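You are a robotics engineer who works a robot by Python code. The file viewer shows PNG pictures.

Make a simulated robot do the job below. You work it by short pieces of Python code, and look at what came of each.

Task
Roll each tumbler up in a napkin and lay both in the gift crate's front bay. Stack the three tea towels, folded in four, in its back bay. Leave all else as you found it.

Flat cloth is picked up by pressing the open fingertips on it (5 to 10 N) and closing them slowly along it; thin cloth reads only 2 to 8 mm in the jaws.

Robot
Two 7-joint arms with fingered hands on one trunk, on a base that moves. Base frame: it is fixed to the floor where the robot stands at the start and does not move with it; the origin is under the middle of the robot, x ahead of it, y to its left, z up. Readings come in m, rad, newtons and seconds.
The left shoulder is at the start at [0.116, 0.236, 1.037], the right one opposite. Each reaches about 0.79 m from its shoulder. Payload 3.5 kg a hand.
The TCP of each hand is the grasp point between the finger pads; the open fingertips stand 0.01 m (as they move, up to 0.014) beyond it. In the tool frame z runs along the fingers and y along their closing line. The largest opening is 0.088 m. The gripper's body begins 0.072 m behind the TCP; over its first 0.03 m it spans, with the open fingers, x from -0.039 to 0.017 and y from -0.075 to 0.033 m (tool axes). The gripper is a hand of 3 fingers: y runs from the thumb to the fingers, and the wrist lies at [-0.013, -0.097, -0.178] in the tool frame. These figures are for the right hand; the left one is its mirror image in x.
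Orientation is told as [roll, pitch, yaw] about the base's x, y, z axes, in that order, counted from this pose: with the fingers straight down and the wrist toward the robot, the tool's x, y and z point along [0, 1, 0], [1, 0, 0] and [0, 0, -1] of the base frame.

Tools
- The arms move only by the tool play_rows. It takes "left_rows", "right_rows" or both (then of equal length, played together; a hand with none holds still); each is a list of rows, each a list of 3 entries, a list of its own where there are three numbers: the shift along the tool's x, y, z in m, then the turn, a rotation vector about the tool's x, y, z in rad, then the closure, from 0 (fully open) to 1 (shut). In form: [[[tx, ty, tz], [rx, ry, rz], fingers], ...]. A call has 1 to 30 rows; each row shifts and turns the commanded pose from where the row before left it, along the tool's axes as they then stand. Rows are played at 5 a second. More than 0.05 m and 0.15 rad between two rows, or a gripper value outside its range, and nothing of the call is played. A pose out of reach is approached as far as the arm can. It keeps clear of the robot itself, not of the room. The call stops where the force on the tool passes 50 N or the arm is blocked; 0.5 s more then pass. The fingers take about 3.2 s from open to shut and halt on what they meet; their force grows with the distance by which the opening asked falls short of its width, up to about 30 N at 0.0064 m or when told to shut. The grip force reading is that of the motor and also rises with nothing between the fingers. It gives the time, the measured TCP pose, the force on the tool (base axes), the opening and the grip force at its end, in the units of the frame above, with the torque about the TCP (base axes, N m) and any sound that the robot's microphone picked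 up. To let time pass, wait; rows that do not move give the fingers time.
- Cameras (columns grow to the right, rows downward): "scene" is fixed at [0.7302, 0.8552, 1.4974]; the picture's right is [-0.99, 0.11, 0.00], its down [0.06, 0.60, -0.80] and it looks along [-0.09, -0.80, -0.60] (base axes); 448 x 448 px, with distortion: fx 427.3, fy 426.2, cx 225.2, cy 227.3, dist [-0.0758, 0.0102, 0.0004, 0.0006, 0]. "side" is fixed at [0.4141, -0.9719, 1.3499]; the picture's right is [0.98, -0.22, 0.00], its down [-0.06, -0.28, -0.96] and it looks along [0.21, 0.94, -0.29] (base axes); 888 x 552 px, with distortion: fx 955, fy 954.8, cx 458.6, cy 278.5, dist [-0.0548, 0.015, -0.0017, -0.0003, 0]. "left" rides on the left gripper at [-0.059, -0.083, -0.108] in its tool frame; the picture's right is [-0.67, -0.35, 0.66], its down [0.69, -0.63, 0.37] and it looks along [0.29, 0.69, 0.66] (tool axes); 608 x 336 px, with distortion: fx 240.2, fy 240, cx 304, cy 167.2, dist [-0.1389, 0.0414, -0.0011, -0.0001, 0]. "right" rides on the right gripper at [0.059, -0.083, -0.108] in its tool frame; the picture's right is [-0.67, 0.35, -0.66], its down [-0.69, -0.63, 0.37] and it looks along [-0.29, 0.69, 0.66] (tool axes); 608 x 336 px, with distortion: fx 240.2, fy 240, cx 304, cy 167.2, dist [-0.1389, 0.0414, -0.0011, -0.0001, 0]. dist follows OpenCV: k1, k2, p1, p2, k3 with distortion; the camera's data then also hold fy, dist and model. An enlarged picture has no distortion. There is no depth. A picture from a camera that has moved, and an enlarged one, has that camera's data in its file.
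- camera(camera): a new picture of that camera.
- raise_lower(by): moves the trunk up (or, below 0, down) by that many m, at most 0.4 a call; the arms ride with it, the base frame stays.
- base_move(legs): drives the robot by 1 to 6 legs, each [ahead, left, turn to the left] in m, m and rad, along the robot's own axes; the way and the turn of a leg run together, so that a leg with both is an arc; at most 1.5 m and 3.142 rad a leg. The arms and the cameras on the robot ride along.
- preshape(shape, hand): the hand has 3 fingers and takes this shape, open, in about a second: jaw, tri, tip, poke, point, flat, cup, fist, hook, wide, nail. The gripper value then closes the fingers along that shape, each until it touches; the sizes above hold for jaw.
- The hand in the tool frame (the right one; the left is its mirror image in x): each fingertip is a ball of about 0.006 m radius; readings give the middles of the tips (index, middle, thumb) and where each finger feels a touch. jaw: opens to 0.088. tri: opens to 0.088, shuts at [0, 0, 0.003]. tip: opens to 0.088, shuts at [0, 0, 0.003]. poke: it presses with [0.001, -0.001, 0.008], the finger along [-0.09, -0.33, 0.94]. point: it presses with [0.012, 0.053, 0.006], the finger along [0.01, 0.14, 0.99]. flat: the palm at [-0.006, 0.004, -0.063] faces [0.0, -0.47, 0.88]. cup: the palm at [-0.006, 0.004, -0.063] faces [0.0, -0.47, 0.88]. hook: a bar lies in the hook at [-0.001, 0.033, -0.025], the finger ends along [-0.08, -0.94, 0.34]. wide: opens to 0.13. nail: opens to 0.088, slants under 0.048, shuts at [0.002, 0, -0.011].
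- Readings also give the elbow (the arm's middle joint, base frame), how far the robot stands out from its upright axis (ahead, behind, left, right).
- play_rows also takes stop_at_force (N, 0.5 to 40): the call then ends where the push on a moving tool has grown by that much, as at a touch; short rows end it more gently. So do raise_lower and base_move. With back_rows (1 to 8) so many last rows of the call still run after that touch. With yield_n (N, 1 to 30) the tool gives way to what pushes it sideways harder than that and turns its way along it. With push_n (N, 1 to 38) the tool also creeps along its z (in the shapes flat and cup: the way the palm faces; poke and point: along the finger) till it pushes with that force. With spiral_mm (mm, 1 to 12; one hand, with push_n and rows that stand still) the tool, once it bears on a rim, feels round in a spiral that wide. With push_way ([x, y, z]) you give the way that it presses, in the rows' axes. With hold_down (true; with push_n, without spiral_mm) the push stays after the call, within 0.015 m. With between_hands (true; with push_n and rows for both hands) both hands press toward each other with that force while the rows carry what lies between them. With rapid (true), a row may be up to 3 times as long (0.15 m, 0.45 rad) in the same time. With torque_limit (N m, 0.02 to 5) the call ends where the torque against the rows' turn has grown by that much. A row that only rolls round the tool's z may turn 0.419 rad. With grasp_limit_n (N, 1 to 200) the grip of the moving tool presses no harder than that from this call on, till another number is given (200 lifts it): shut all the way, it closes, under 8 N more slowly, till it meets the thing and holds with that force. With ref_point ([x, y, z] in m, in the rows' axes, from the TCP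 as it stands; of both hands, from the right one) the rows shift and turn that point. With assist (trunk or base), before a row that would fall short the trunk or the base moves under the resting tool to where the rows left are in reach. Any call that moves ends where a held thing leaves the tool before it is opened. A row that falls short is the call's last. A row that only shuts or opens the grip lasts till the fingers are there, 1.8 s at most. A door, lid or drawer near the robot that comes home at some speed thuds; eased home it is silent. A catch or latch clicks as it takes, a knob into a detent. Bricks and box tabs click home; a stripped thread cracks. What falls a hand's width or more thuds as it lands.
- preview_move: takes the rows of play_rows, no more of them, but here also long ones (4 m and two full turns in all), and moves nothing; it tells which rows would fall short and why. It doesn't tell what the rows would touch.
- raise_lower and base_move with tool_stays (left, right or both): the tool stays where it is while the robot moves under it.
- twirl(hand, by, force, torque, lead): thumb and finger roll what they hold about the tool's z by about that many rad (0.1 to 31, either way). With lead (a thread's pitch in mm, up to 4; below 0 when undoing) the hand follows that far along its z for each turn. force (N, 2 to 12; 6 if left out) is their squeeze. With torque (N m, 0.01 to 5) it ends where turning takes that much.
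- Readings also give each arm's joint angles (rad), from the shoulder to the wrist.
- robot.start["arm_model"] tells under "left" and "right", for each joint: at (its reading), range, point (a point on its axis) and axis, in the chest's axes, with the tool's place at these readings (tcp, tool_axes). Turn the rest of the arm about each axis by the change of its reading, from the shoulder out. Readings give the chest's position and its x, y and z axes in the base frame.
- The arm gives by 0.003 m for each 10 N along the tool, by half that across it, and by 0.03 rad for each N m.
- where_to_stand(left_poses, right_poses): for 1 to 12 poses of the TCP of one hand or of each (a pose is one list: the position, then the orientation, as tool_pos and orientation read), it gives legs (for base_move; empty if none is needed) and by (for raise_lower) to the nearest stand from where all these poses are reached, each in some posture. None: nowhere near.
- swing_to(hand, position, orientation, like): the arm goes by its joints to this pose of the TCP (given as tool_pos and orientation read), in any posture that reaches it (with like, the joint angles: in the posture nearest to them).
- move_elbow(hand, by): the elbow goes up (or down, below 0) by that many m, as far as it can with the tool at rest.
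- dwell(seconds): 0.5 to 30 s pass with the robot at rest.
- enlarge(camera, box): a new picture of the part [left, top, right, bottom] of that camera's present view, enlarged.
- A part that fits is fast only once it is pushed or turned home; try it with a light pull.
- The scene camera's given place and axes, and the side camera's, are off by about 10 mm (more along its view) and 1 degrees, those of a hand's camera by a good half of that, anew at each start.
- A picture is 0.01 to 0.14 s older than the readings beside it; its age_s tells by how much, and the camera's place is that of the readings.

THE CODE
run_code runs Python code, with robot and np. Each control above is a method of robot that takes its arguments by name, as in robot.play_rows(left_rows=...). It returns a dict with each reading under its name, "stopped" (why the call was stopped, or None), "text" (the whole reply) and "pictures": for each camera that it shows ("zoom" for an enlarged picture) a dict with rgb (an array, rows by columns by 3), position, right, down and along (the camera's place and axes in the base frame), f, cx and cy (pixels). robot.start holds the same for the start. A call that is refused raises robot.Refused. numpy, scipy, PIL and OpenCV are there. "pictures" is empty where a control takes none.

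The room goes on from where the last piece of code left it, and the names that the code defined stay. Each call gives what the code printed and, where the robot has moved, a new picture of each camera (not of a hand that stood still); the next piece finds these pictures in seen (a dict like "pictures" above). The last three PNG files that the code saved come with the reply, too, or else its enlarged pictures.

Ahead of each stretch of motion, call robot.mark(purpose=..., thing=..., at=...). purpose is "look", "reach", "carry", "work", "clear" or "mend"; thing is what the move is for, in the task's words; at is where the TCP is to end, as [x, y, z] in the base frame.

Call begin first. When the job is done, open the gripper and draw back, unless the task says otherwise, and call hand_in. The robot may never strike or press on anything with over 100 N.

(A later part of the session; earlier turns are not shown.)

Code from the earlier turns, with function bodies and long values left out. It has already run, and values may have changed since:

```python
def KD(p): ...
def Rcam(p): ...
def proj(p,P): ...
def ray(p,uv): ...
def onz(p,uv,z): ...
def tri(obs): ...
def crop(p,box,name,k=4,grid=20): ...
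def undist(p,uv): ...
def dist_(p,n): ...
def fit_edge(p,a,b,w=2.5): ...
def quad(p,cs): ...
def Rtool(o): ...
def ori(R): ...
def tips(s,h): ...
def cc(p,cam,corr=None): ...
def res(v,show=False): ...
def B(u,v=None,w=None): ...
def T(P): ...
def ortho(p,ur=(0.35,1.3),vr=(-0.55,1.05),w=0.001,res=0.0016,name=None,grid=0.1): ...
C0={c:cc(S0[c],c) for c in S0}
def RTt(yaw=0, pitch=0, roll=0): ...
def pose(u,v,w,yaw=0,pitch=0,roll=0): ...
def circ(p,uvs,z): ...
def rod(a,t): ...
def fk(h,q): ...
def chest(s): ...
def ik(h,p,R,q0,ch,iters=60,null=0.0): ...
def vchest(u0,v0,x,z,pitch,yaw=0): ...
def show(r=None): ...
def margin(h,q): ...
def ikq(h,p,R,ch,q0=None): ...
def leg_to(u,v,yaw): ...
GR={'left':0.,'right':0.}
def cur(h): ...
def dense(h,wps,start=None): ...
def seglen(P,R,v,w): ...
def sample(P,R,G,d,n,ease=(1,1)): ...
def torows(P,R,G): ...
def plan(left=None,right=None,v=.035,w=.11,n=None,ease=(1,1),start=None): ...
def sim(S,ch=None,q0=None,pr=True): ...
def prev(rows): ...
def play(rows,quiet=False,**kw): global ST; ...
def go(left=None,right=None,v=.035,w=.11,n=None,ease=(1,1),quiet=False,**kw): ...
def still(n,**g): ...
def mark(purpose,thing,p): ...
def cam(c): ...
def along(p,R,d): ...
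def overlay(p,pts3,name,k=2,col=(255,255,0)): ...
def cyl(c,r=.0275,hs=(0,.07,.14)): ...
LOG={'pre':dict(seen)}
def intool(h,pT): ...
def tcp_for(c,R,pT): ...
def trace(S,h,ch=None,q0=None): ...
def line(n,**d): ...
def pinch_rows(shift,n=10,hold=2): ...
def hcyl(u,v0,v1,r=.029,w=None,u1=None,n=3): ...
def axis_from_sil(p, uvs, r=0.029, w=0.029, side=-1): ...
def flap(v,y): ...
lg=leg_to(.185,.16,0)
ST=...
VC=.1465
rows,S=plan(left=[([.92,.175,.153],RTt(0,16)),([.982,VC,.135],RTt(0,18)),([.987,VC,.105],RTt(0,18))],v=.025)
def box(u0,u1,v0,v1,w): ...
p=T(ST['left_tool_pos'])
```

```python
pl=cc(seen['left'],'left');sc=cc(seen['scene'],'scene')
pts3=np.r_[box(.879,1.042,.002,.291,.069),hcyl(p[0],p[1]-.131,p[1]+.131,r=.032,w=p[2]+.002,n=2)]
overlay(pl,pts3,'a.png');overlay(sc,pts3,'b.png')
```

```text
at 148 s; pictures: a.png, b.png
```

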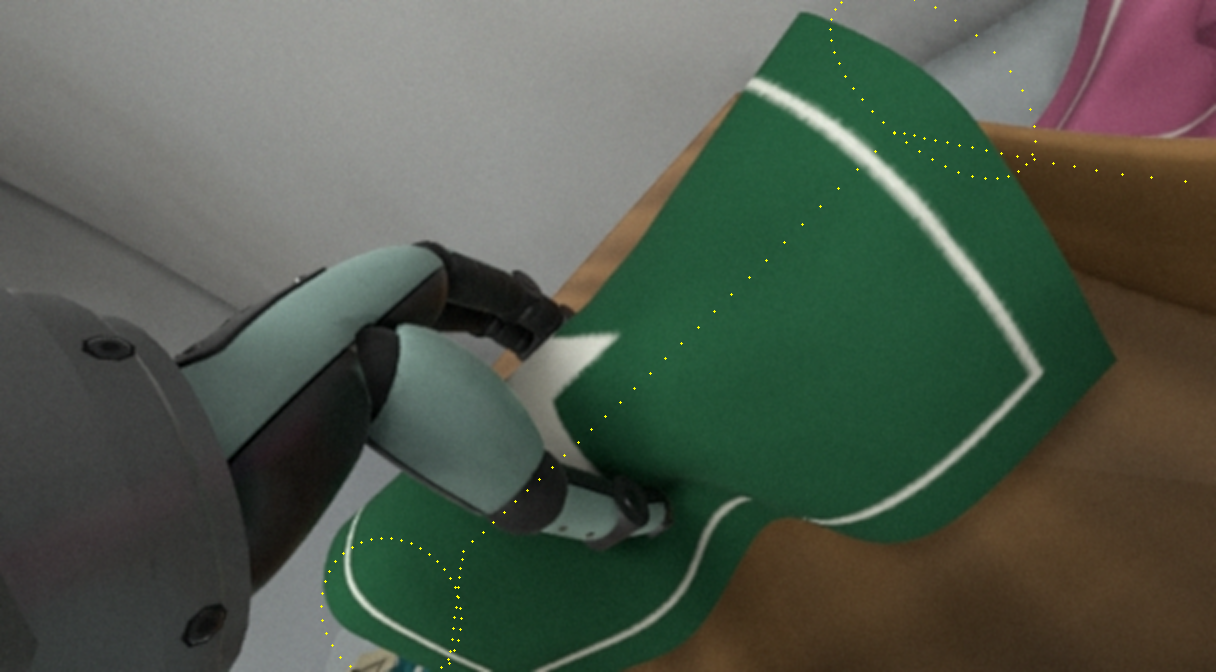

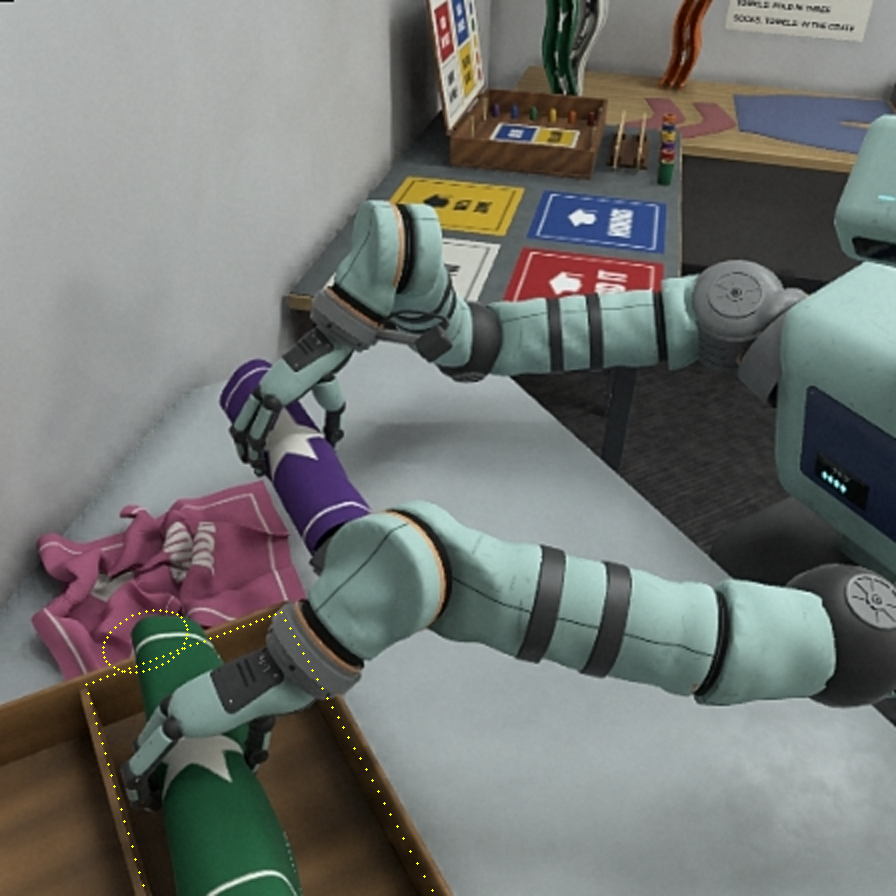

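```python
zc=cc(robot.enlarge(camera='scene',box=[20,280,188,448])['pictures']['zoom'],'scene')
overlay(zc,np.r_[box(.879,1.042,.002,.291,.069),hcyl(p[0],p[1]-.131,p[1]+.131,r=.031,w=p[2]+.002,n=5)],'a.png')
def napk(u0,u1,v0,v1,m=.0195):
    return np.r_[box(u0,u1,v0,v1,.0012),box(u0+m,u1-m,v0+m,v1-m,.0012)]
NP=np.r_[napk(.4761,.8147,-.0884,.1705),napk(.4759,.8144,-.3663,-.1076),box(.8705,1.223,-.006,.298,.0695),box(.8705,1.223,-.006,.298,0)]
print([ (k,list(v)) for k,v in LOG.items()])
overlay(cc(LOG['laid']['left'],'left'),NP,'b.png',col=(255,0,0));overlay(cc(LOG['laid']['right'],'right'),NP,'c.png',col=(255,0,0))
```

```text
[('pre', ['scene', 'right', 'left', 'side']), ('hover', ['scene', 'right', 'left', 'side']), ('laid', ['scene', 'right', 'left', 'side']), ('rolls', ['scene', 'right', 'left', 'side'])]
at 151 s; pictures: a.png, b.png, c.png
```

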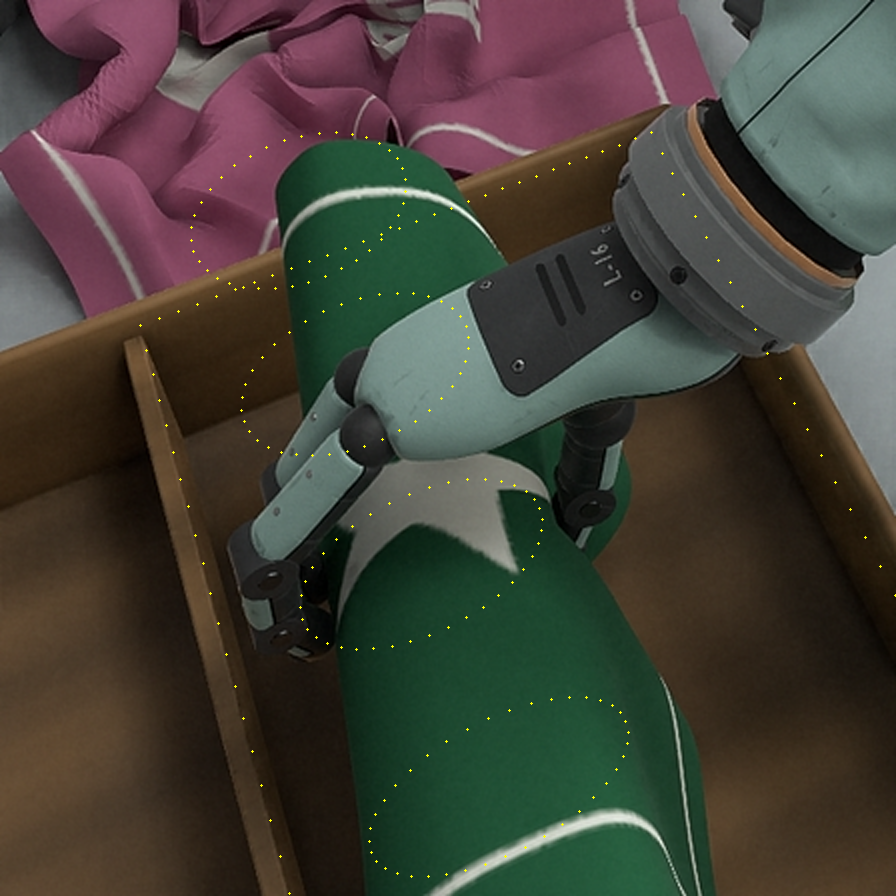

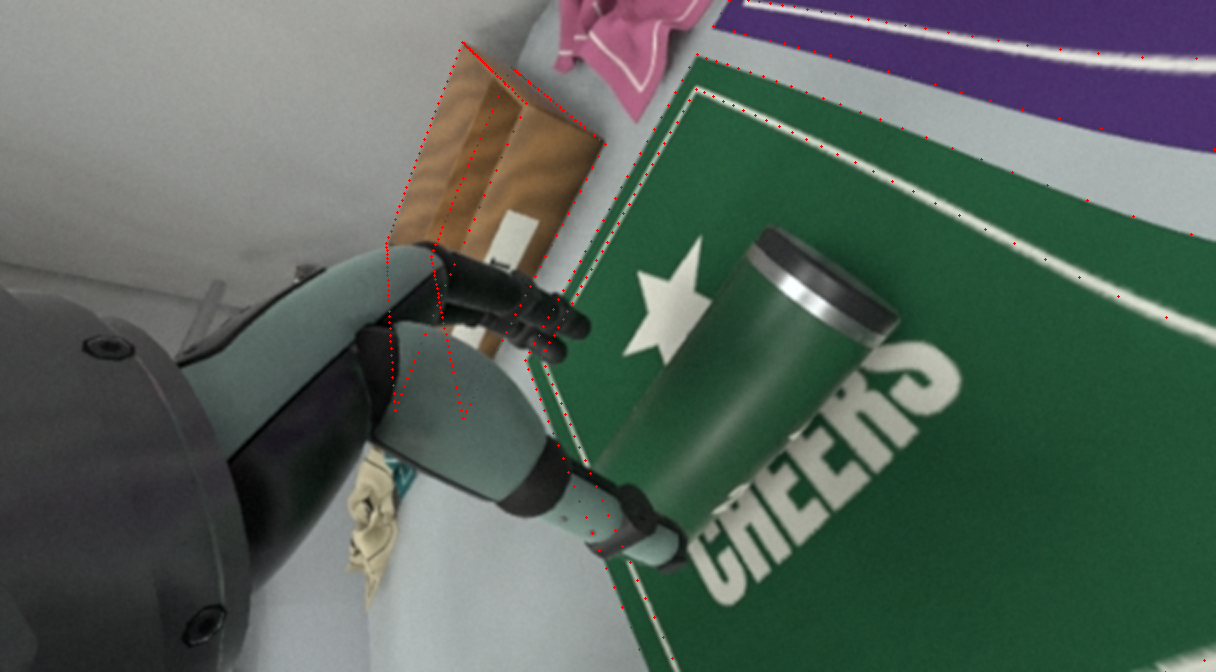

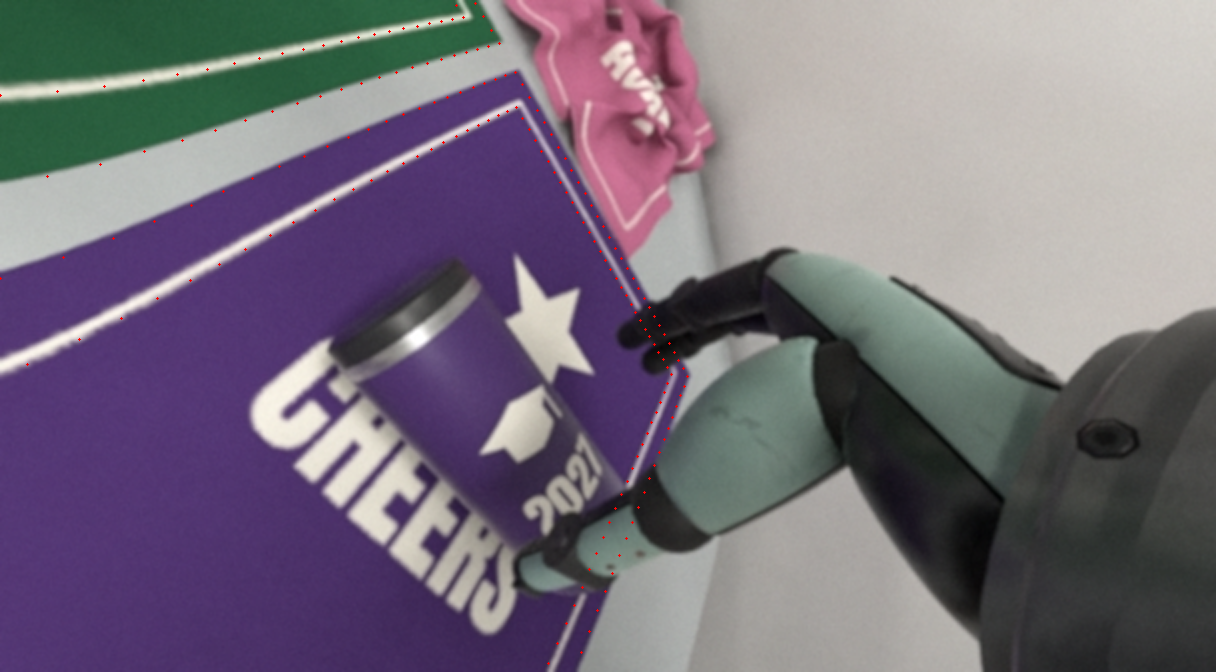

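```python
mark('carry','green roll into the front bay',[.932,VC,.04])
rows,S=plan(left=[([.986,VC,.074],RTt(7,16)),([.968,VC,.058],RTt(7,11)),([.94,VC,.049],RTt(7,3)),([.933,VC,.047],RTt(7,1))],v=.012,w=.05);sim(S)
play(rows,stop_at_force=12)
play(line(6,left=[0,0,-.016]),stop_at_force=5)
zc=cc(robot.enlarge(camera='scene',box=[50,280,218,448])['pictures']['zoom'],'scene')
```

```text
left n 10 err 0.000 margin 0.35 low elbow [0.6  0.32 0.18] low wrist 0.216 q [ 1.86  0.23 -0.94  0.62  1.23 -1.57  1.35]
t 155.7 stopped: None
left T [0.9325 0.1466 0.0475] z [ 0.02  0.   -1.  ] y [0.99 0.13 0.02] F [-1.3 -1.8  0.5] w 0.0513 ff 17.9 q [ 1.86  0.24 -0.92  0.63  1.22 -1.58  1.35] elb [0.6  0.32 0.18]
right T [ 0.8216 -0.0954  0.1491] z [ 0.08  0.   -1.  ] y [1.   0.03 0.08] F [ 0.7  0.8 -1.1] w 0.0476 ff 17.9 q [ 1.35  0.9  -0.23  1.7   1.64 -2.26  1.36] elb [ 0.55 -0.24  0.12]
base [0.1841 0.1594] -0.1 chest [0.2471 0.1563 0.1718] pitch 16.5 [-0.127, 0.328]
left_touch : [[-0.0047, 0.0251, 0.002], [0.0102, 0.0269, 0.0016], [-0.0012, -0.0294, 0.0001]]
right_touch : [[0.0051, 0.0283, 0.0035], [-0.0088, 0.0275, 0.0027], [-0.0005, -0.0273, 0.0022]]
left joints allow a turn about the tool's z of : [0.873, -0.175]
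t 157.6 stopped: None
left T [0.9323 0.1465 0.0311] z [ 0.02  0.   -1.  ] y [0.99 0.13 0.02] F [-3.1 -0.4 -0.5] w 0.0513 ff 17.9 q [ 1.84  0.25 -0.99  0.65  1.24 -1.54  1.37] elb [0.6  0.32 0.18]
right T [ 0.8215 -0.0955  0.1491] z [ 0.08  0.   -1.  ] y [1.   0.03 0.08] F [ 1.4  0.7 -1. ] w 0.0476 ff 17.9 q [ 1.35  0.9  -0.23  1.7   1.64 -2.26  1.36] elb [ 0.55 -0.24  0.12]
base [0.1841 0.1594] -0.1 chest [0.2471 0.1564 0.1716] pitch 16.6 [-0.127, 0.328]
left_touch : [[-0.0052, 0.0253, 0.0031], [0.0099, 0.0272, 0.0022], [-0.0012, -0.0288, 0.0005]]
right_touch : [[0.0045, 0.0294, 0.0027], [-0.0087, 0.0276, 0.0029], [-0.0004, -0.0278, 0.0022]]
left joints allow a turn about the tool's z of : [0.873, -0.175]
at 158 s; pictures: scene, left, side, 174_zoom.png
```

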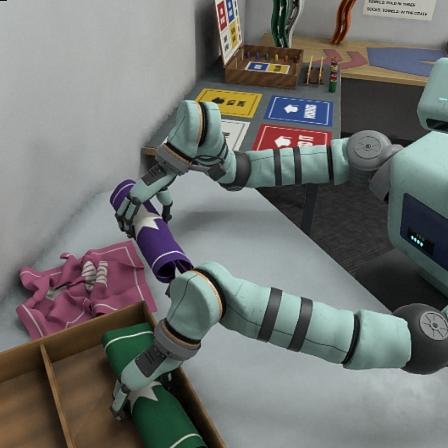

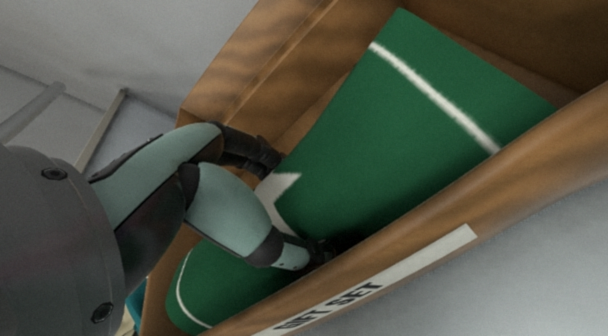

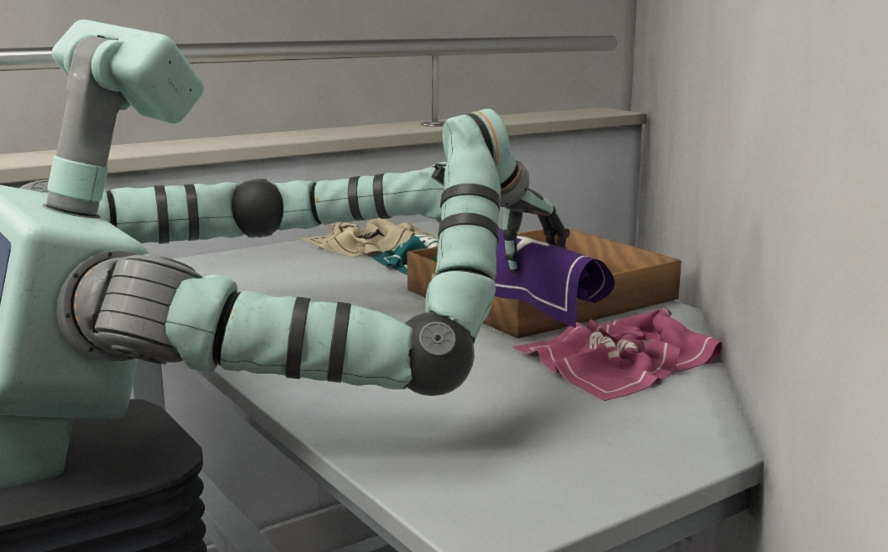

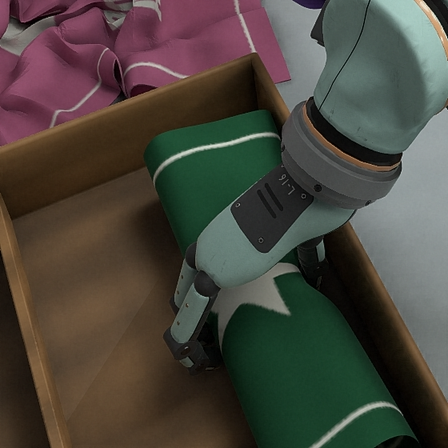

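```python
play(line(4,left=[-.002,0,-.008]),stop_at_force=5)
zc=cc(robot.enlarge(camera='scene',box=[50,280,218,448])['pictures']['zoom'],'scene')
```

```text
STOPPED stopped in row 3 (left hand): the force on the tool changed by as much as was asked; the commanded pose now lies on the row's line, as far along as the tool got
t 162.6 stopped: stopped in row 3 (left hand): the force on the tool changed by as much as was asked; the commanded pose now lies on the row's line, as far along as the tool got
left T [0.9311 0.1467 0.0303] z [ 0.02  0.   -1.  ] y [0.99 0.13 0.02] F [-2.   1.7 -0.5] w 0.0508 ff 18.4 q [ 1.84  0.25 -0.99  0.66  1.24 -1.54  1.38] elb [0.6  0.32 0.18]
right T [ 0.8212 -0.0954  0.1492] z [ 0.08  0.   -1.  ] y [1.   0.03 0.08] F [ 1.2  0.2 -1.2] w 0.0476 ff 18.5 q [ 1.35  0.9  -0.23  1.7   1.64 -2.26  1.36] elb [ 0.55 -0.24  0.12]
base [0.1841 0.1594] -0.1 chest [0.2464 0.1563 0.1716] pitch 16.5 [-0.126, 0.328]
left_touch : [[-0.0052, 0.0246, 0.0012], [0.0096, 0.0262, 0.0031], [0.0006, -0.0302, 0.0005]]
right_touch : [[0.0046, 0.0293, 0.0025], [-0.0089, 0.0284, 0.0029], [0.0001, -0.0267, 0.0017]]
left joints allow a turn about the tool's z of : [0.873, -0.175]
stopped in row 3 (left hand) : the force on the tool changed by as much as was asked; the commanded pose now lies on the row's line, as far along as the tool got
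at 163 s; pictures: scene, side, 177_zoom.png
```

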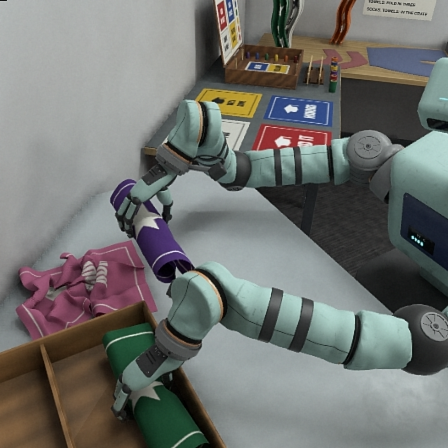

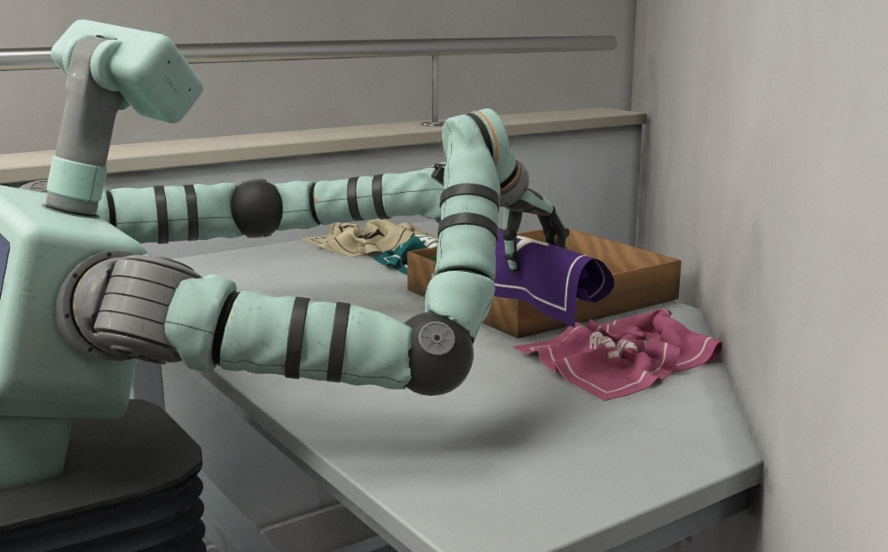

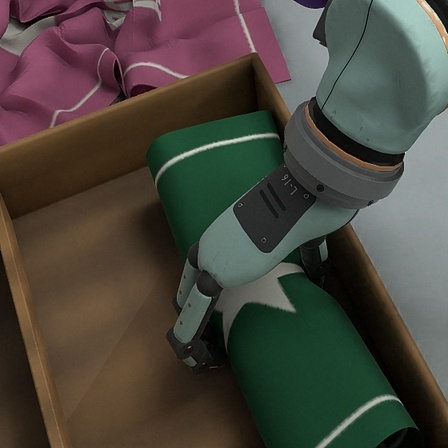

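```python
mark('clear','green roll',[.93,.15,.12])
rows={'left':[[[0,0,0],[0,0,0],g] for g in(.42,.35,.29,.24)]};GR['left']=.24
r2,S=plan(left=[([.931,VC,.085],RTt(7,3),.24),([.925,.16,.125],RTt(6,8),.24)],v=.025,ease=(1,0));rows['left']+=r2['left']
play(rows,quiet=True)
L=[([.89,.30,.17],RTt(3,8),.3),([.85,.42,.19],RTt(0,5),.4),([.84,.44,.19],RTt(0,5),.45)]
Rr=[([.85,-.03,.155],RTt(1,10)),([.96,.12,.155],RTt(0,22)),([1.0,VC-.003,.125],RTt(0,24))]
rows,S=plan(left=L,right=Rr,v=.028,ease=(0,1));sim(S);prev(rows)
mark('carry','purple roll to the front bay',[1.0,VC,.125])
play(rows)
p=T(ST['right_tool_pos'])
zc=cc(robot.enlarge(camera='scene',box=[20,280,188,448])['pictures']['zoom'],'scene')
pts3=np.r_[box(.877,1.042,.0,.292,.069),hcyl(p[0],p[1]-.127,p[1]+.133,r=.031,w=p[2]+.002,n=5)]
overlay(zc,pts3,'a.png');overlay(cam('left'),pts3,'b.png')
```

```text
left n 15 err 0.000 margin 0.78 low elbow [0.61 0.39 0.21] low wrist 0.289 q [ 1.67  1.25 -0.76  1.55  1.78 -1.78  1.2 ]
right n 15 err 0.000 margin 0.66 low elbow [ 0.55 -0.25  0.13] low wrist 0.249 q [ 1.84  0.31 -0.83  0.69  0.8  -1.21  1.15]
preview: every row is in reach
left fingertips at the last pose, as now bent (base frame): [[0.641, 0.742, 1.059], [0.636, 0.755, 1.058], [0.567, 0.716, 1.054]]
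right fingertips at the last pose, as now bent (base frame): [[0.894, 0.536, 1.004], [0.898, 0.523, 1.004], [0.839, 0.509, 0.978]]
t 170.3 stopped: None
left T [0.8403 0.4404 0.1905] z [ 0.09 -0.   -1.  ] y [ 1.   -0.    0.09] F [0.5 0.3 1.4] w 0.0481 ff 0.0 q [ 1.61  1.2  -0.64  1.54  1.75 -1.86  1.21] elb [0.52 0.6  0.21]
right T [0.9988 0.1436 0.1249] z [ 0.41 -0.   -0.91] y [ 0.91 -0.    0.41] F [-1.8 -0.7 -2.2] w 0.0476 ff 18.0 q [ 1.8   0.27 -0.66  0.7   0.68 -1.24  1.1 ] elb [ 0.6  -0.02  0.18]
base [0.1841 0.1594] -0.1 chest [0.2465 0.1586 0.1729] pitch 16.5 [-0.126, 0.328]
right_touch : [[0.0054, 0.0295, 0.0033], [-0.0092, 0.0282, 0.0033], [0.0004, -0.0265, 0.002]]
left joints allow a turn about the tool's z of : [1.571, -1.745]
right joints allow a turn about the tool's z of : [0.349, -0.698]
at 171 s; pictures: scene, right, left, side, a.png, b.png
```

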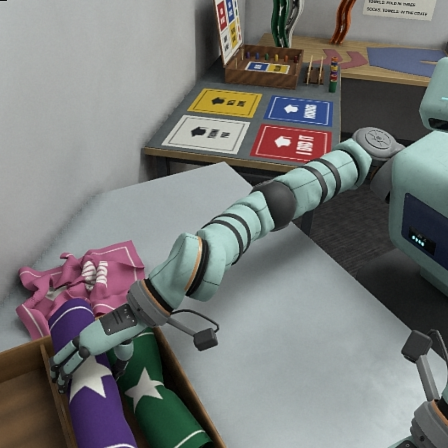

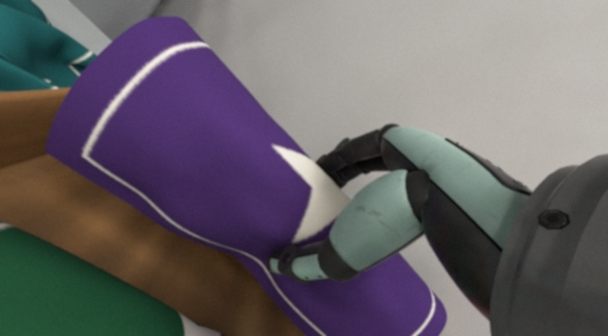

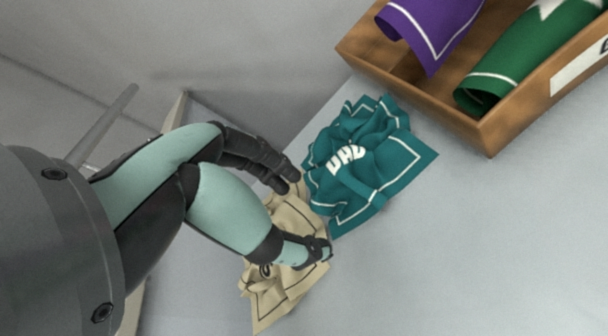

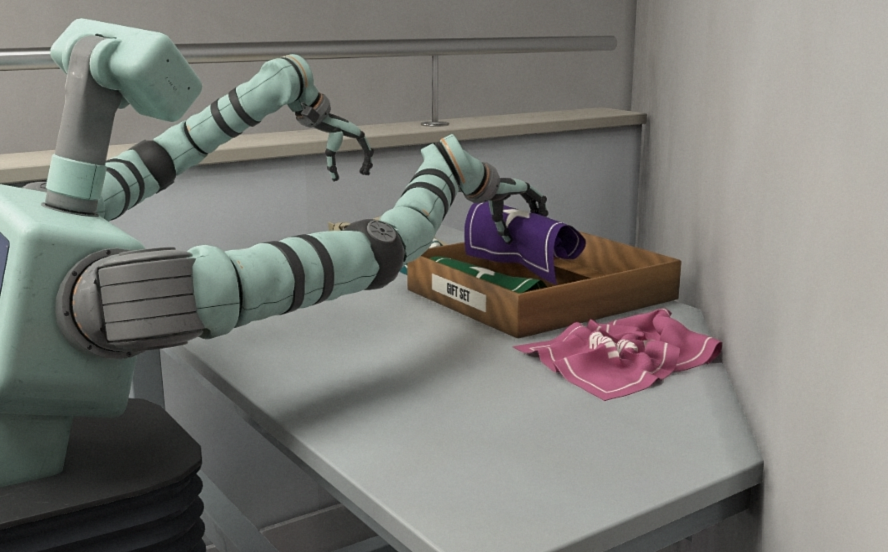

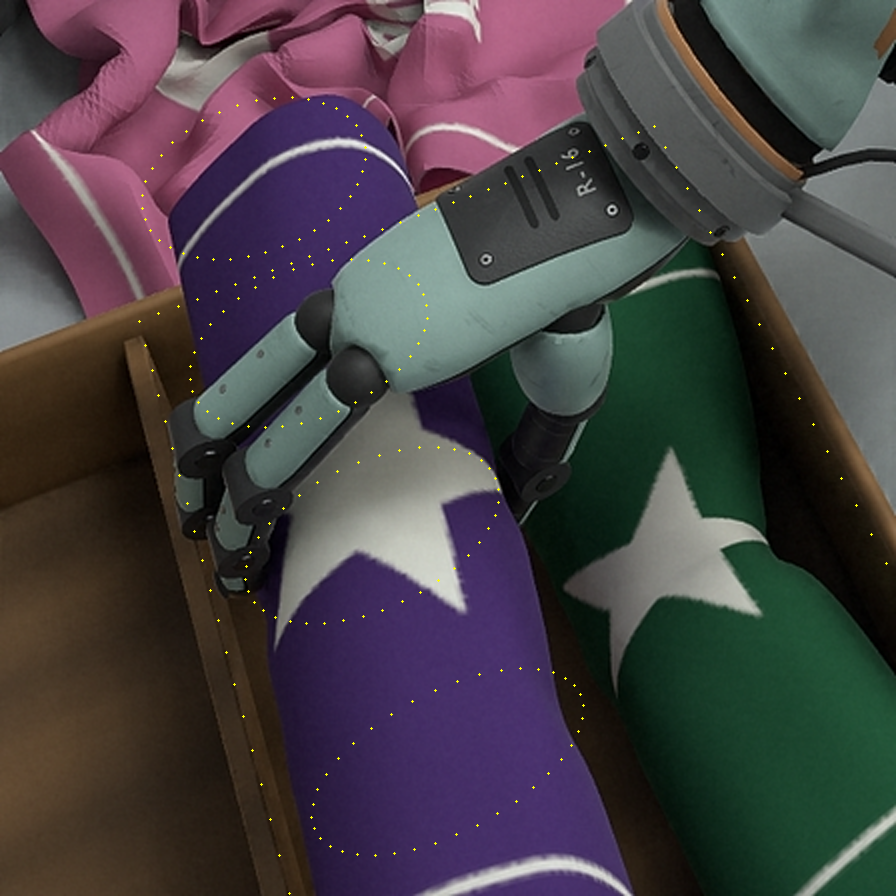

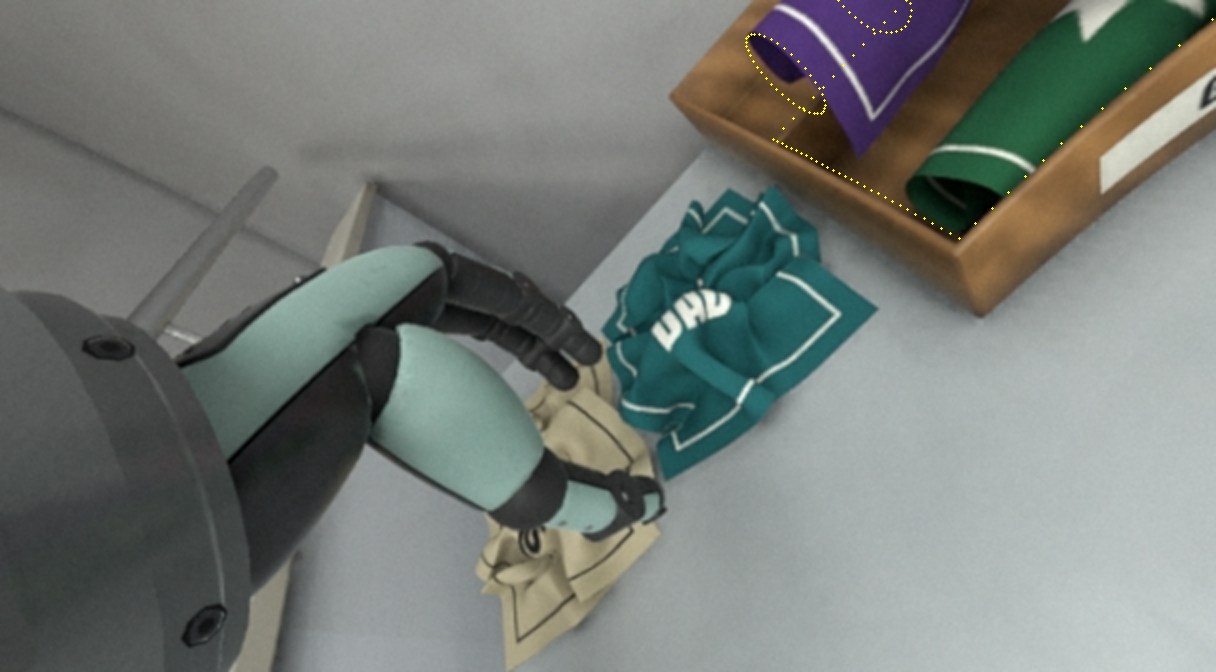

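```python
LOG['teal1']={'left':cam('left')}
mark('carry','purple roll into the front bay',[.995,VC,.032])
rows,S=plan(right=[([1.001,VC-.002,.085],RTt(1,25)),([.999,VC-.002,.06],RTt(1,23)),([.996,VC-.002,.042],RTt(1,19))],v=.012,w=.05);sim(S);prev(rows)
play(rows,stop_at_force=10)
if not ST['stopped']: play(line(6,right=[-.001,0,-.018]),stop_at_force=5)
zc=cc(robot.enlarge(camera='scene',box=[20,280,188,448])['pictures']['zoom'],'scene')
zl=robot.enlarge(camera='left',box=[330,0,608,160])
```

```text
right n 9 err 0.000 margin 0.62 low elbow [ 0.6  -0.03  0.14] low wrist 0.180 q [ 1.7   0.24 -0.72  0.66  0.69 -1.16  1.08]
preview: every row is in reach
right fingertips at the last pose, as now bent (base frame): [[0.892, 0.537, 0.918], [0.896, 0.525, 0.918], [0.836, 0.508, 0.897]]
t 174.7 stopped: None
left T [0.8401 0.4402 0.1904] z [ 0.09 -0.   -1.  ] y [ 1.   -0.    0.09] F [-0.4  0.2  1. ] w 0.0481 ff 0.1 q [ 1.61  1.2  -0.64  1.55  1.75 -1.86  1.21] elb [0.52 0.6  0.21]
right T [0.9971 0.1448 0.041 ] z [ 0.33  0.01 -0.95] y [0.95 0.02 0.33] F [-0.5 -1.5 -0.4] w 0.0476 ff 18.1 q [ 1.7   0.22 -0.68  0.63  0.66 -1.14  1.06] elb [ 0.6  -0.02  0.14]
base [0.1841 0.1594] -0.1 chest [0.2464 0.159  0.1729] pitch 16.5 [-0.126, 0.328]
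right_touch : [[0.0043, 0.029, 0.0025], [-0.0089, 0.028, 0.0023], [0.0002, -0.0269, 0.002]]
right joints allow a turn about the tool's z of : [0.349, -0.524]
STOPPED stopped in row 5 (right hand): the force on the tool changed by as much as was asked; the commanded pose now lies on the row's line, as far along as the tool got
t 176.3 stopped: stopped in row 5 (right hand): the force on the tool changed by as much as was asked; the commanded pose now lies on the row's line, as far along as the tool got
left T [0.84   0.4402 0.1904] z [ 0.09 -0.   -1.  ] y [ 1.   -0.    0.09] F [-1.3 -0.4  1.2] w 0.0481 ff 0.2 q [ 1.61  1.19 -0.64  1.54  1.75 -1.86  1.21] elb [0.52 0.6  0.21]
right T [0.9969 0.1451 0.0334] z [ 0.33  0.01 -0.95] y [0.94 0.02 0.33] F [-0.4 -0.9  1. ] w 0.0476 ff 17.8 q [ 1.69  0.22 -0.68  0.63  0.65 -1.13  1.06] elb [ 0.6  -0.02  0.14]
base [0.1841 0.1594] -0.1 chest [0.2461 0.1589 0.1729] pitch 16.4 [-0.127, 0.327]
right_touch : [[0.004, 0.029, 0.003], [-0.0089, 0.028, 0.0016], [-0.0001, -0.0264, 0.0012]]
right joints allow a turn about the tool's z of : [0.349, -0.524]
stopped in row 5 (right hand) : the force on the tool changed by as much as was asked; the commanded pose now lies on the row's line, as far along as the tool got
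at 177 s; pictures: scene, right, side, 189_zoom.png, 190_zoom.png
```

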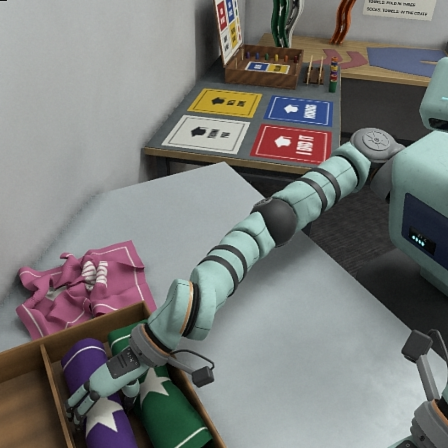

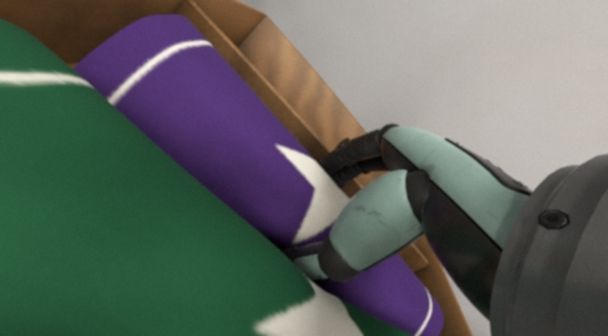

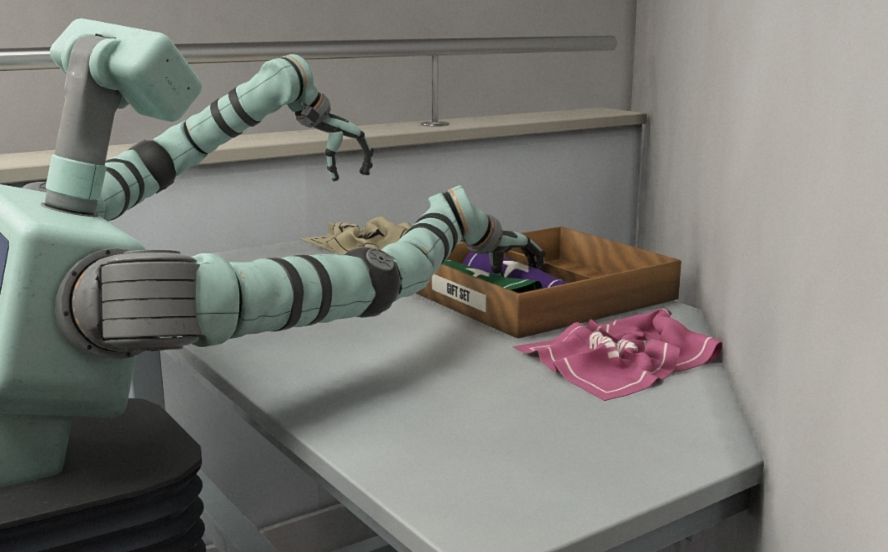

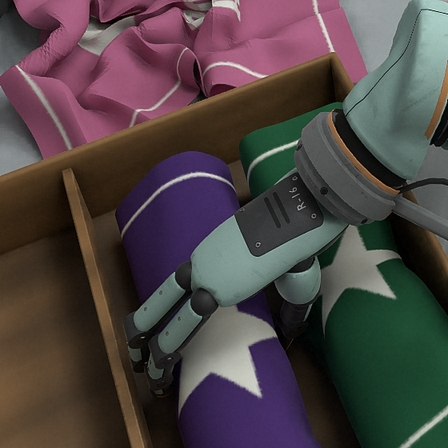

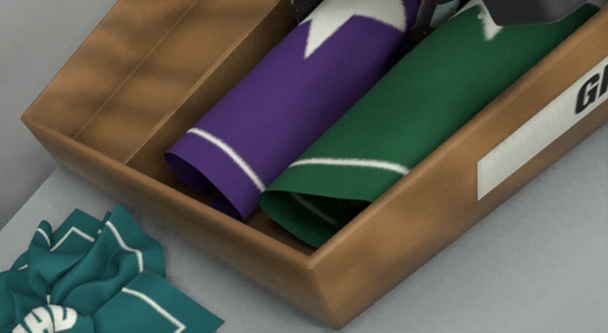

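```python
mark('clear','purple roll',[.96,.14,.13])
rows={'right':[[[0,0,0],[0,0,0],g] for g in(.43,.36,.31,.27)]};GR['right']=.27
r2,S=plan(right=[([.983,.145,.085],RTt(1,17),.27),([.95,.12,.135],RTt(2,14),.3),([.84,.02,.17],RTt(5,5),.45)],v=.026);rows['right']+=r2['right']
play(rows)
zc=cc(robot.enlarge(camera='scene',box=[20,260,240,448])['pictures']['zoom'],'scene')
zl=robot.enlarge(camera='left',box=[330,0,608,160])
zr=robot.enlarge(camera='right',box=[0,0,330,190])
```

```text
t 181.9 stopped: None
left T [0.8398 0.4398 0.1907] z [ 0.09 -0.   -1.  ] y [ 1.   -0.    0.09] F [-0.7 -0.7  0.8] w 0.0481 ff 0.1 q [ 1.61  1.2  -0.64  1.54  1.75 -1.86  1.21] elb [0.52 0.6  0.21]
right T [0.8393 0.019  0.1698] z [ 0.09  0.   -1.  ] y [0.99 0.08 0.09] F [-0.8 -0.6  0.3] w 0.0499 ff 0.0 q [ 1.53  0.59 -0.28  1.56  1.52 -2.4   1.46] elb [ 0.59 -0.15  0.13]
base [0.1841 0.1594] -0.1 chest [0.246  0.1583 0.1725] pitch 16.4 [-0.127, 0.327]
right joints allow a turn about the tool's z of : [1.571, -1.745]
at 182 s; pictures: scene, right, side, 193_zoom.png, 194_zoom.png, 195_zoom.png
```

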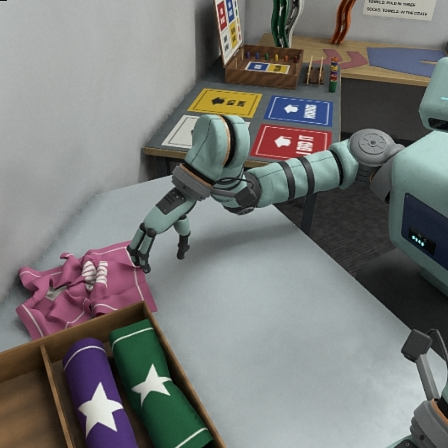

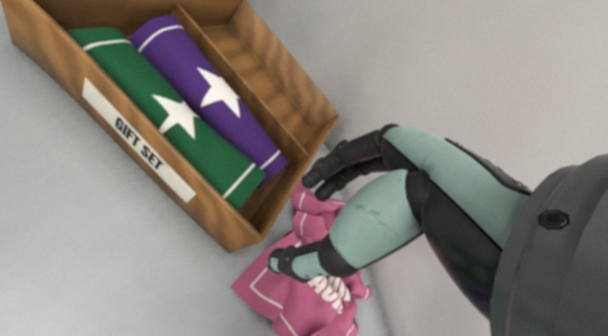

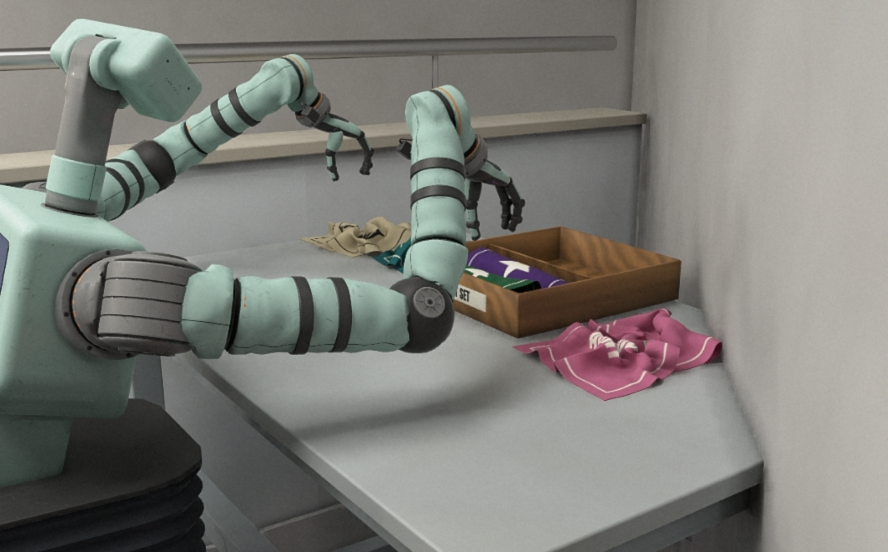

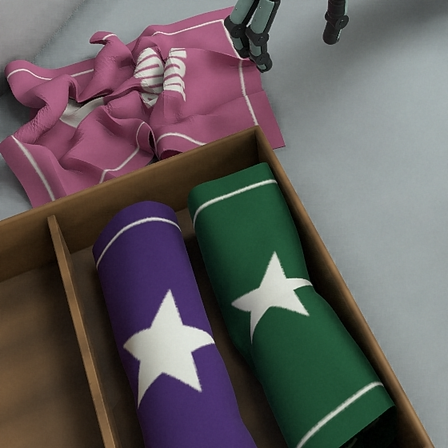

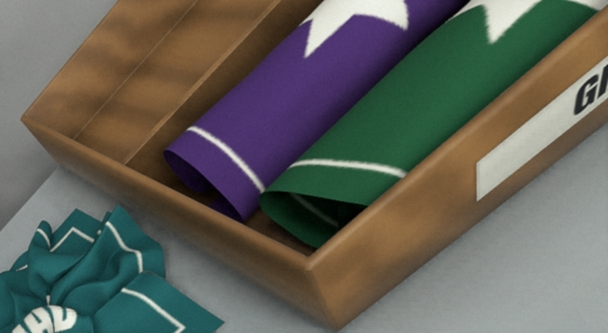

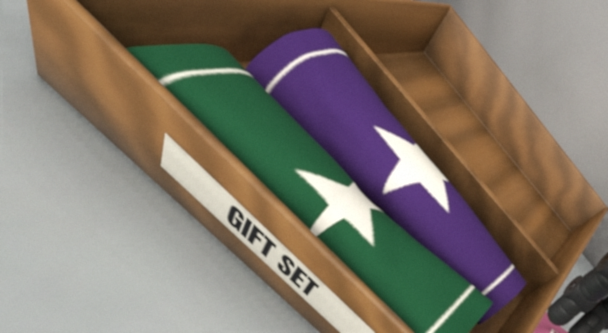

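```python
sd=cam('side');sc=cam('scene');pl=cam('left');pr_=cam('right')
z1=cc(robot.enlarge(camera='side',box=[505,295,735,410])['pictures']['zoom'],'side')
z2=cc(robot.enlarge(camera='left',box=[220,70,470,336])['pictures']['zoom'],'left')
ortho(z1,ur=(.78,1.2),vr=(-.32,.02),res=.0005,grid=.05,name='a.png')
ortho(pl,ur=(.84,1.24),vr=(.28,.82),res=.0006,grid=.05,name='b.png')
ortho(C0['scene'],ur=(.78,1.2),vr=(-.32,.02),res=.0005,grid=.05,name='c.png');
```

```text
at 182 s; pictures: a.png, b.png, c.png
```

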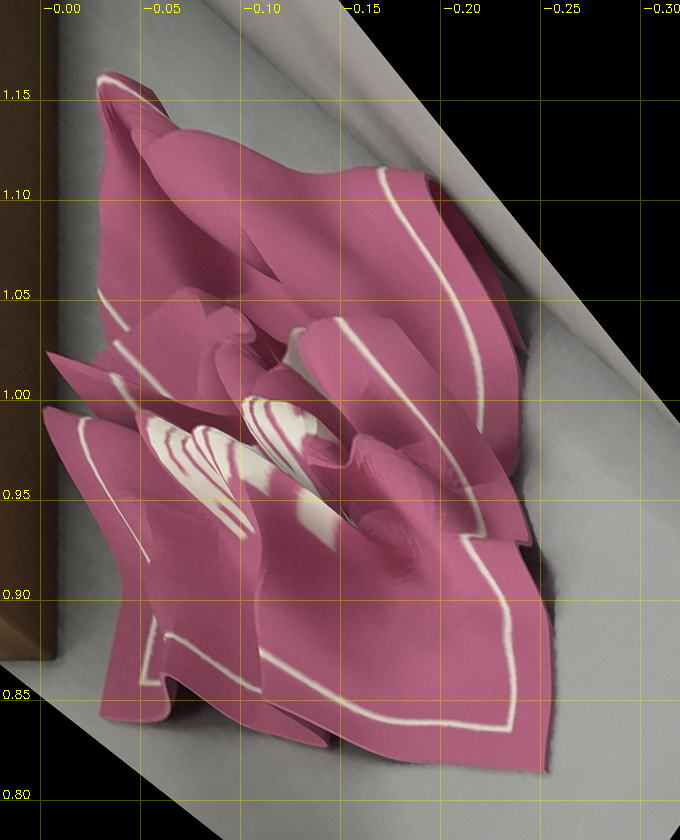

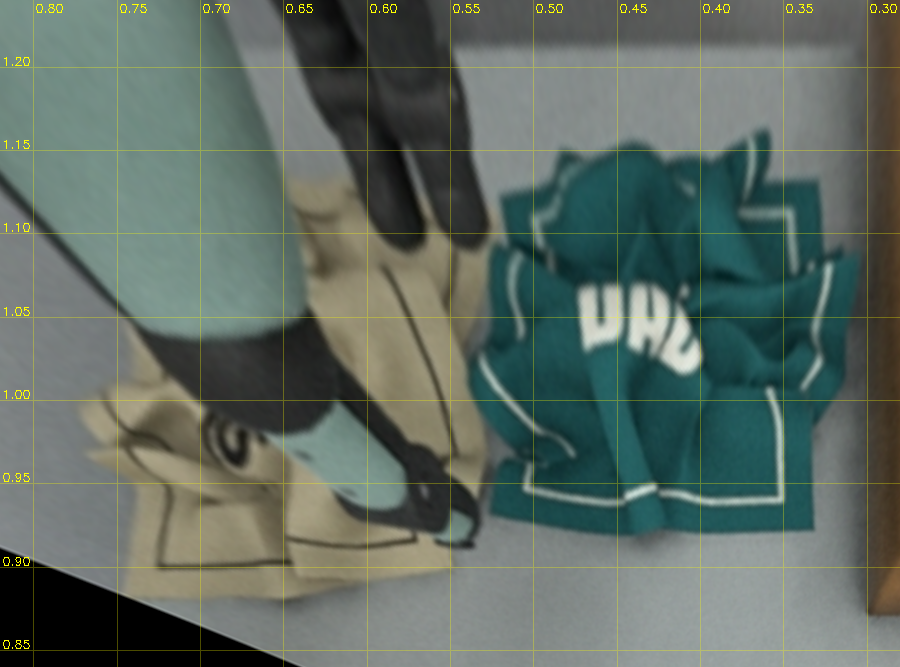

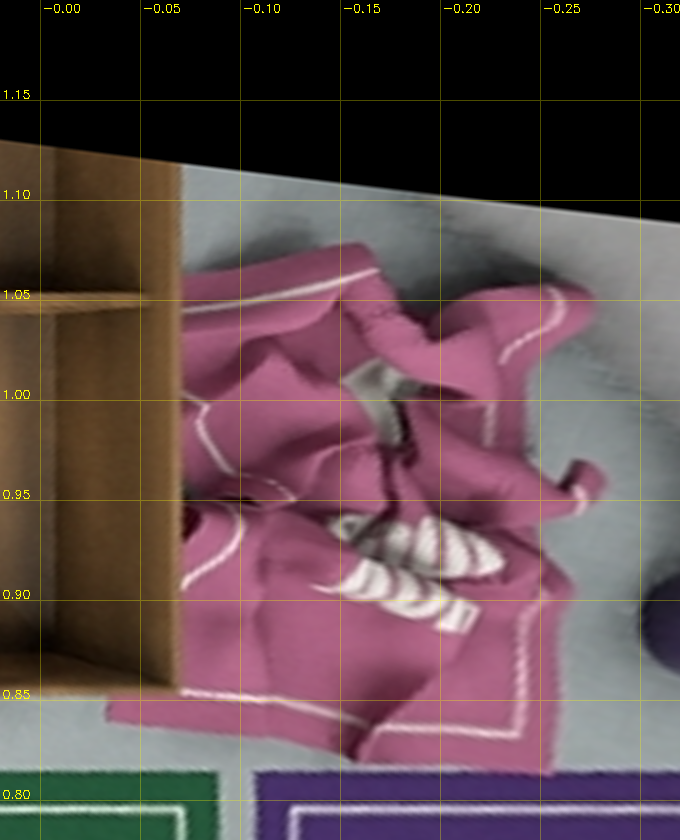

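```python
for v0 in(.06,.03,.0):
    ch=vchest(.185,v0,.061,1.04,16.5); print(v0)
    for h,p,R in[('left',(.873,-.054,.01),RTt(-12,0)),('right',(.846,-.232,.01),RTt(0,0))]:
        q,e,P=ikq(h,p,R,ch,ST[h+'_joint angles']);print('  ',h,q.round(2),round(e,4),T(P[3]).round(2))
    for nm,ch in[('hi',vchest(.185,v0,0,1.2,5))]:
        for u,w,pt in[(.58,.30,30),(.58,.27,30),(.74,.12,0),(.61,.01,0)]:
            for h,s in[('left',1),('right',-1)]:
                q,e,P=ikq(h,(u,v0+s*.12,w),RTt(-s*8,pt),ch);print('    ',nm,h,u,w,q.round(2),round(e,4),'m%.2f'%margin(h,q),T(P[3]).round(2))
    if v0==.03: break
```

```text
0.06
   left [ 1.84  0.15 -1.07  0.77  1.32 -1.44  1.24] 0.0 [0.59 0.2  0.17]
   right [ 1.27  1.16 -0.71  1.61  1.48 -1.51  1.13] 0.0 [ 0.51 -0.4   0.13]
     hi left 0.58 0.3 [ 1.28  1.04 -0.71  2.49  1.54 -2.34  2.31] 0.073 m0.02 [0.47 0.49 0.33]
     hi right 0.58 0.3 [ 1.28  1.04 -0.71  2.49  1.54 -2.33  2.3 ] 0.0726 m0.02 [ 0.47 -0.37  0.33]
     hi left 0.58 0.27 [ 1.09  0.94 -0.69  2.49  1.41 -2.42  2.26] 0.0831 m0.02 [0.47 0.48 0.28]
     hi right 0.58 0.27 [ 1.09  0.95 -0.68  2.49  1.41 -2.41  2.25] 0.0829 m0.02 [ 0.47 -0.37  0.28]
     hi left 0.74 0.12 [ 1.22  0.86 -1.04  1.79  1.3  -1.54  1.5 ] 0.0 m0.73 [0.49 0.45 0.29]
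     hi right 0.74 0.12 [ 1.22  0.86 -1.04  1.79  1.3  -1.54  1.5 ] 0.0 m0.73 [ 0.49 -0.33  0.28]
     hi left 0.61 0.01 [ 0.62  0.72 -0.84  2.17  0.91 -1.81  1.61] 0.0 m0.35 [0.4  0.46 0.14]
     hi right 0.61 0.01 [ 0.62  0.73 -0.84  2.17  0.91 -1.8   1.61] 0.0 m0.35 [ 0.4  -0.35  0.14]
0.03
   left [ 1.79  0.26 -1.05  0.94  1.32 -1.49  1.28] 0.0 [0.6  0.2  0.16]
   right [ 1.34  1.14 -0.8   1.63  1.47 -1.52  1.22] 0.0 [ 0.52 -0.42  0.14]
     hi left 0.58 0.3 [ 1.28  1.04 -0.71  2.49  1.54 -2.34  2.31] 0.073 m0.02 [0.47 0.46 0.33]
     hi right 0.58 0.3 [ 1.28  1.04 -0.71  2.49  1.54 -2.33  2.3 ] 0.0726 m0.02 [ 0.47 -0.4   0.33]
     hi left 0.58 0.27 [ 1.09  0.94 -0.69  2.49  1.41 -2.42  2.26] 0.0831 m0.02 [0.47 0.45 0.28]
     hi right 0.58 0.27 [ 1.09  0.95 -0.68  2.49  1.41 -2.41  2.25] 0.0829 m0.02 [ 0.47 -0.4   0.28]
     hi left 0.74 0.12 [ 1.22  0.86 -1.04  1.79  1.3  -1.54  1.5 ] 0.0 m0.73 [0.49 0.42 0.29]
     hi right 0.74 0.12 [ 1.22  0.86 -1.04  1.79  1.3  -1.54  1.5 ] 0.0 m0.73 [ 0.49 -0.36  0.28]
     hi left 0.61 0.01 [ 0.62  0.72 -0.84  2.17  0.91 -1.81  1.61] 0.0 m0.35 [0.4  0.43 0.14]
     hi right 0.61 0.01 [ 0.62  0.73 -0.84  2.17  0.91 -1.8   1.61] 0.0 m0.35 [ 0.4  -0.38  0.14]
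at 182 s; pictures: none, as the robot has not moved
```

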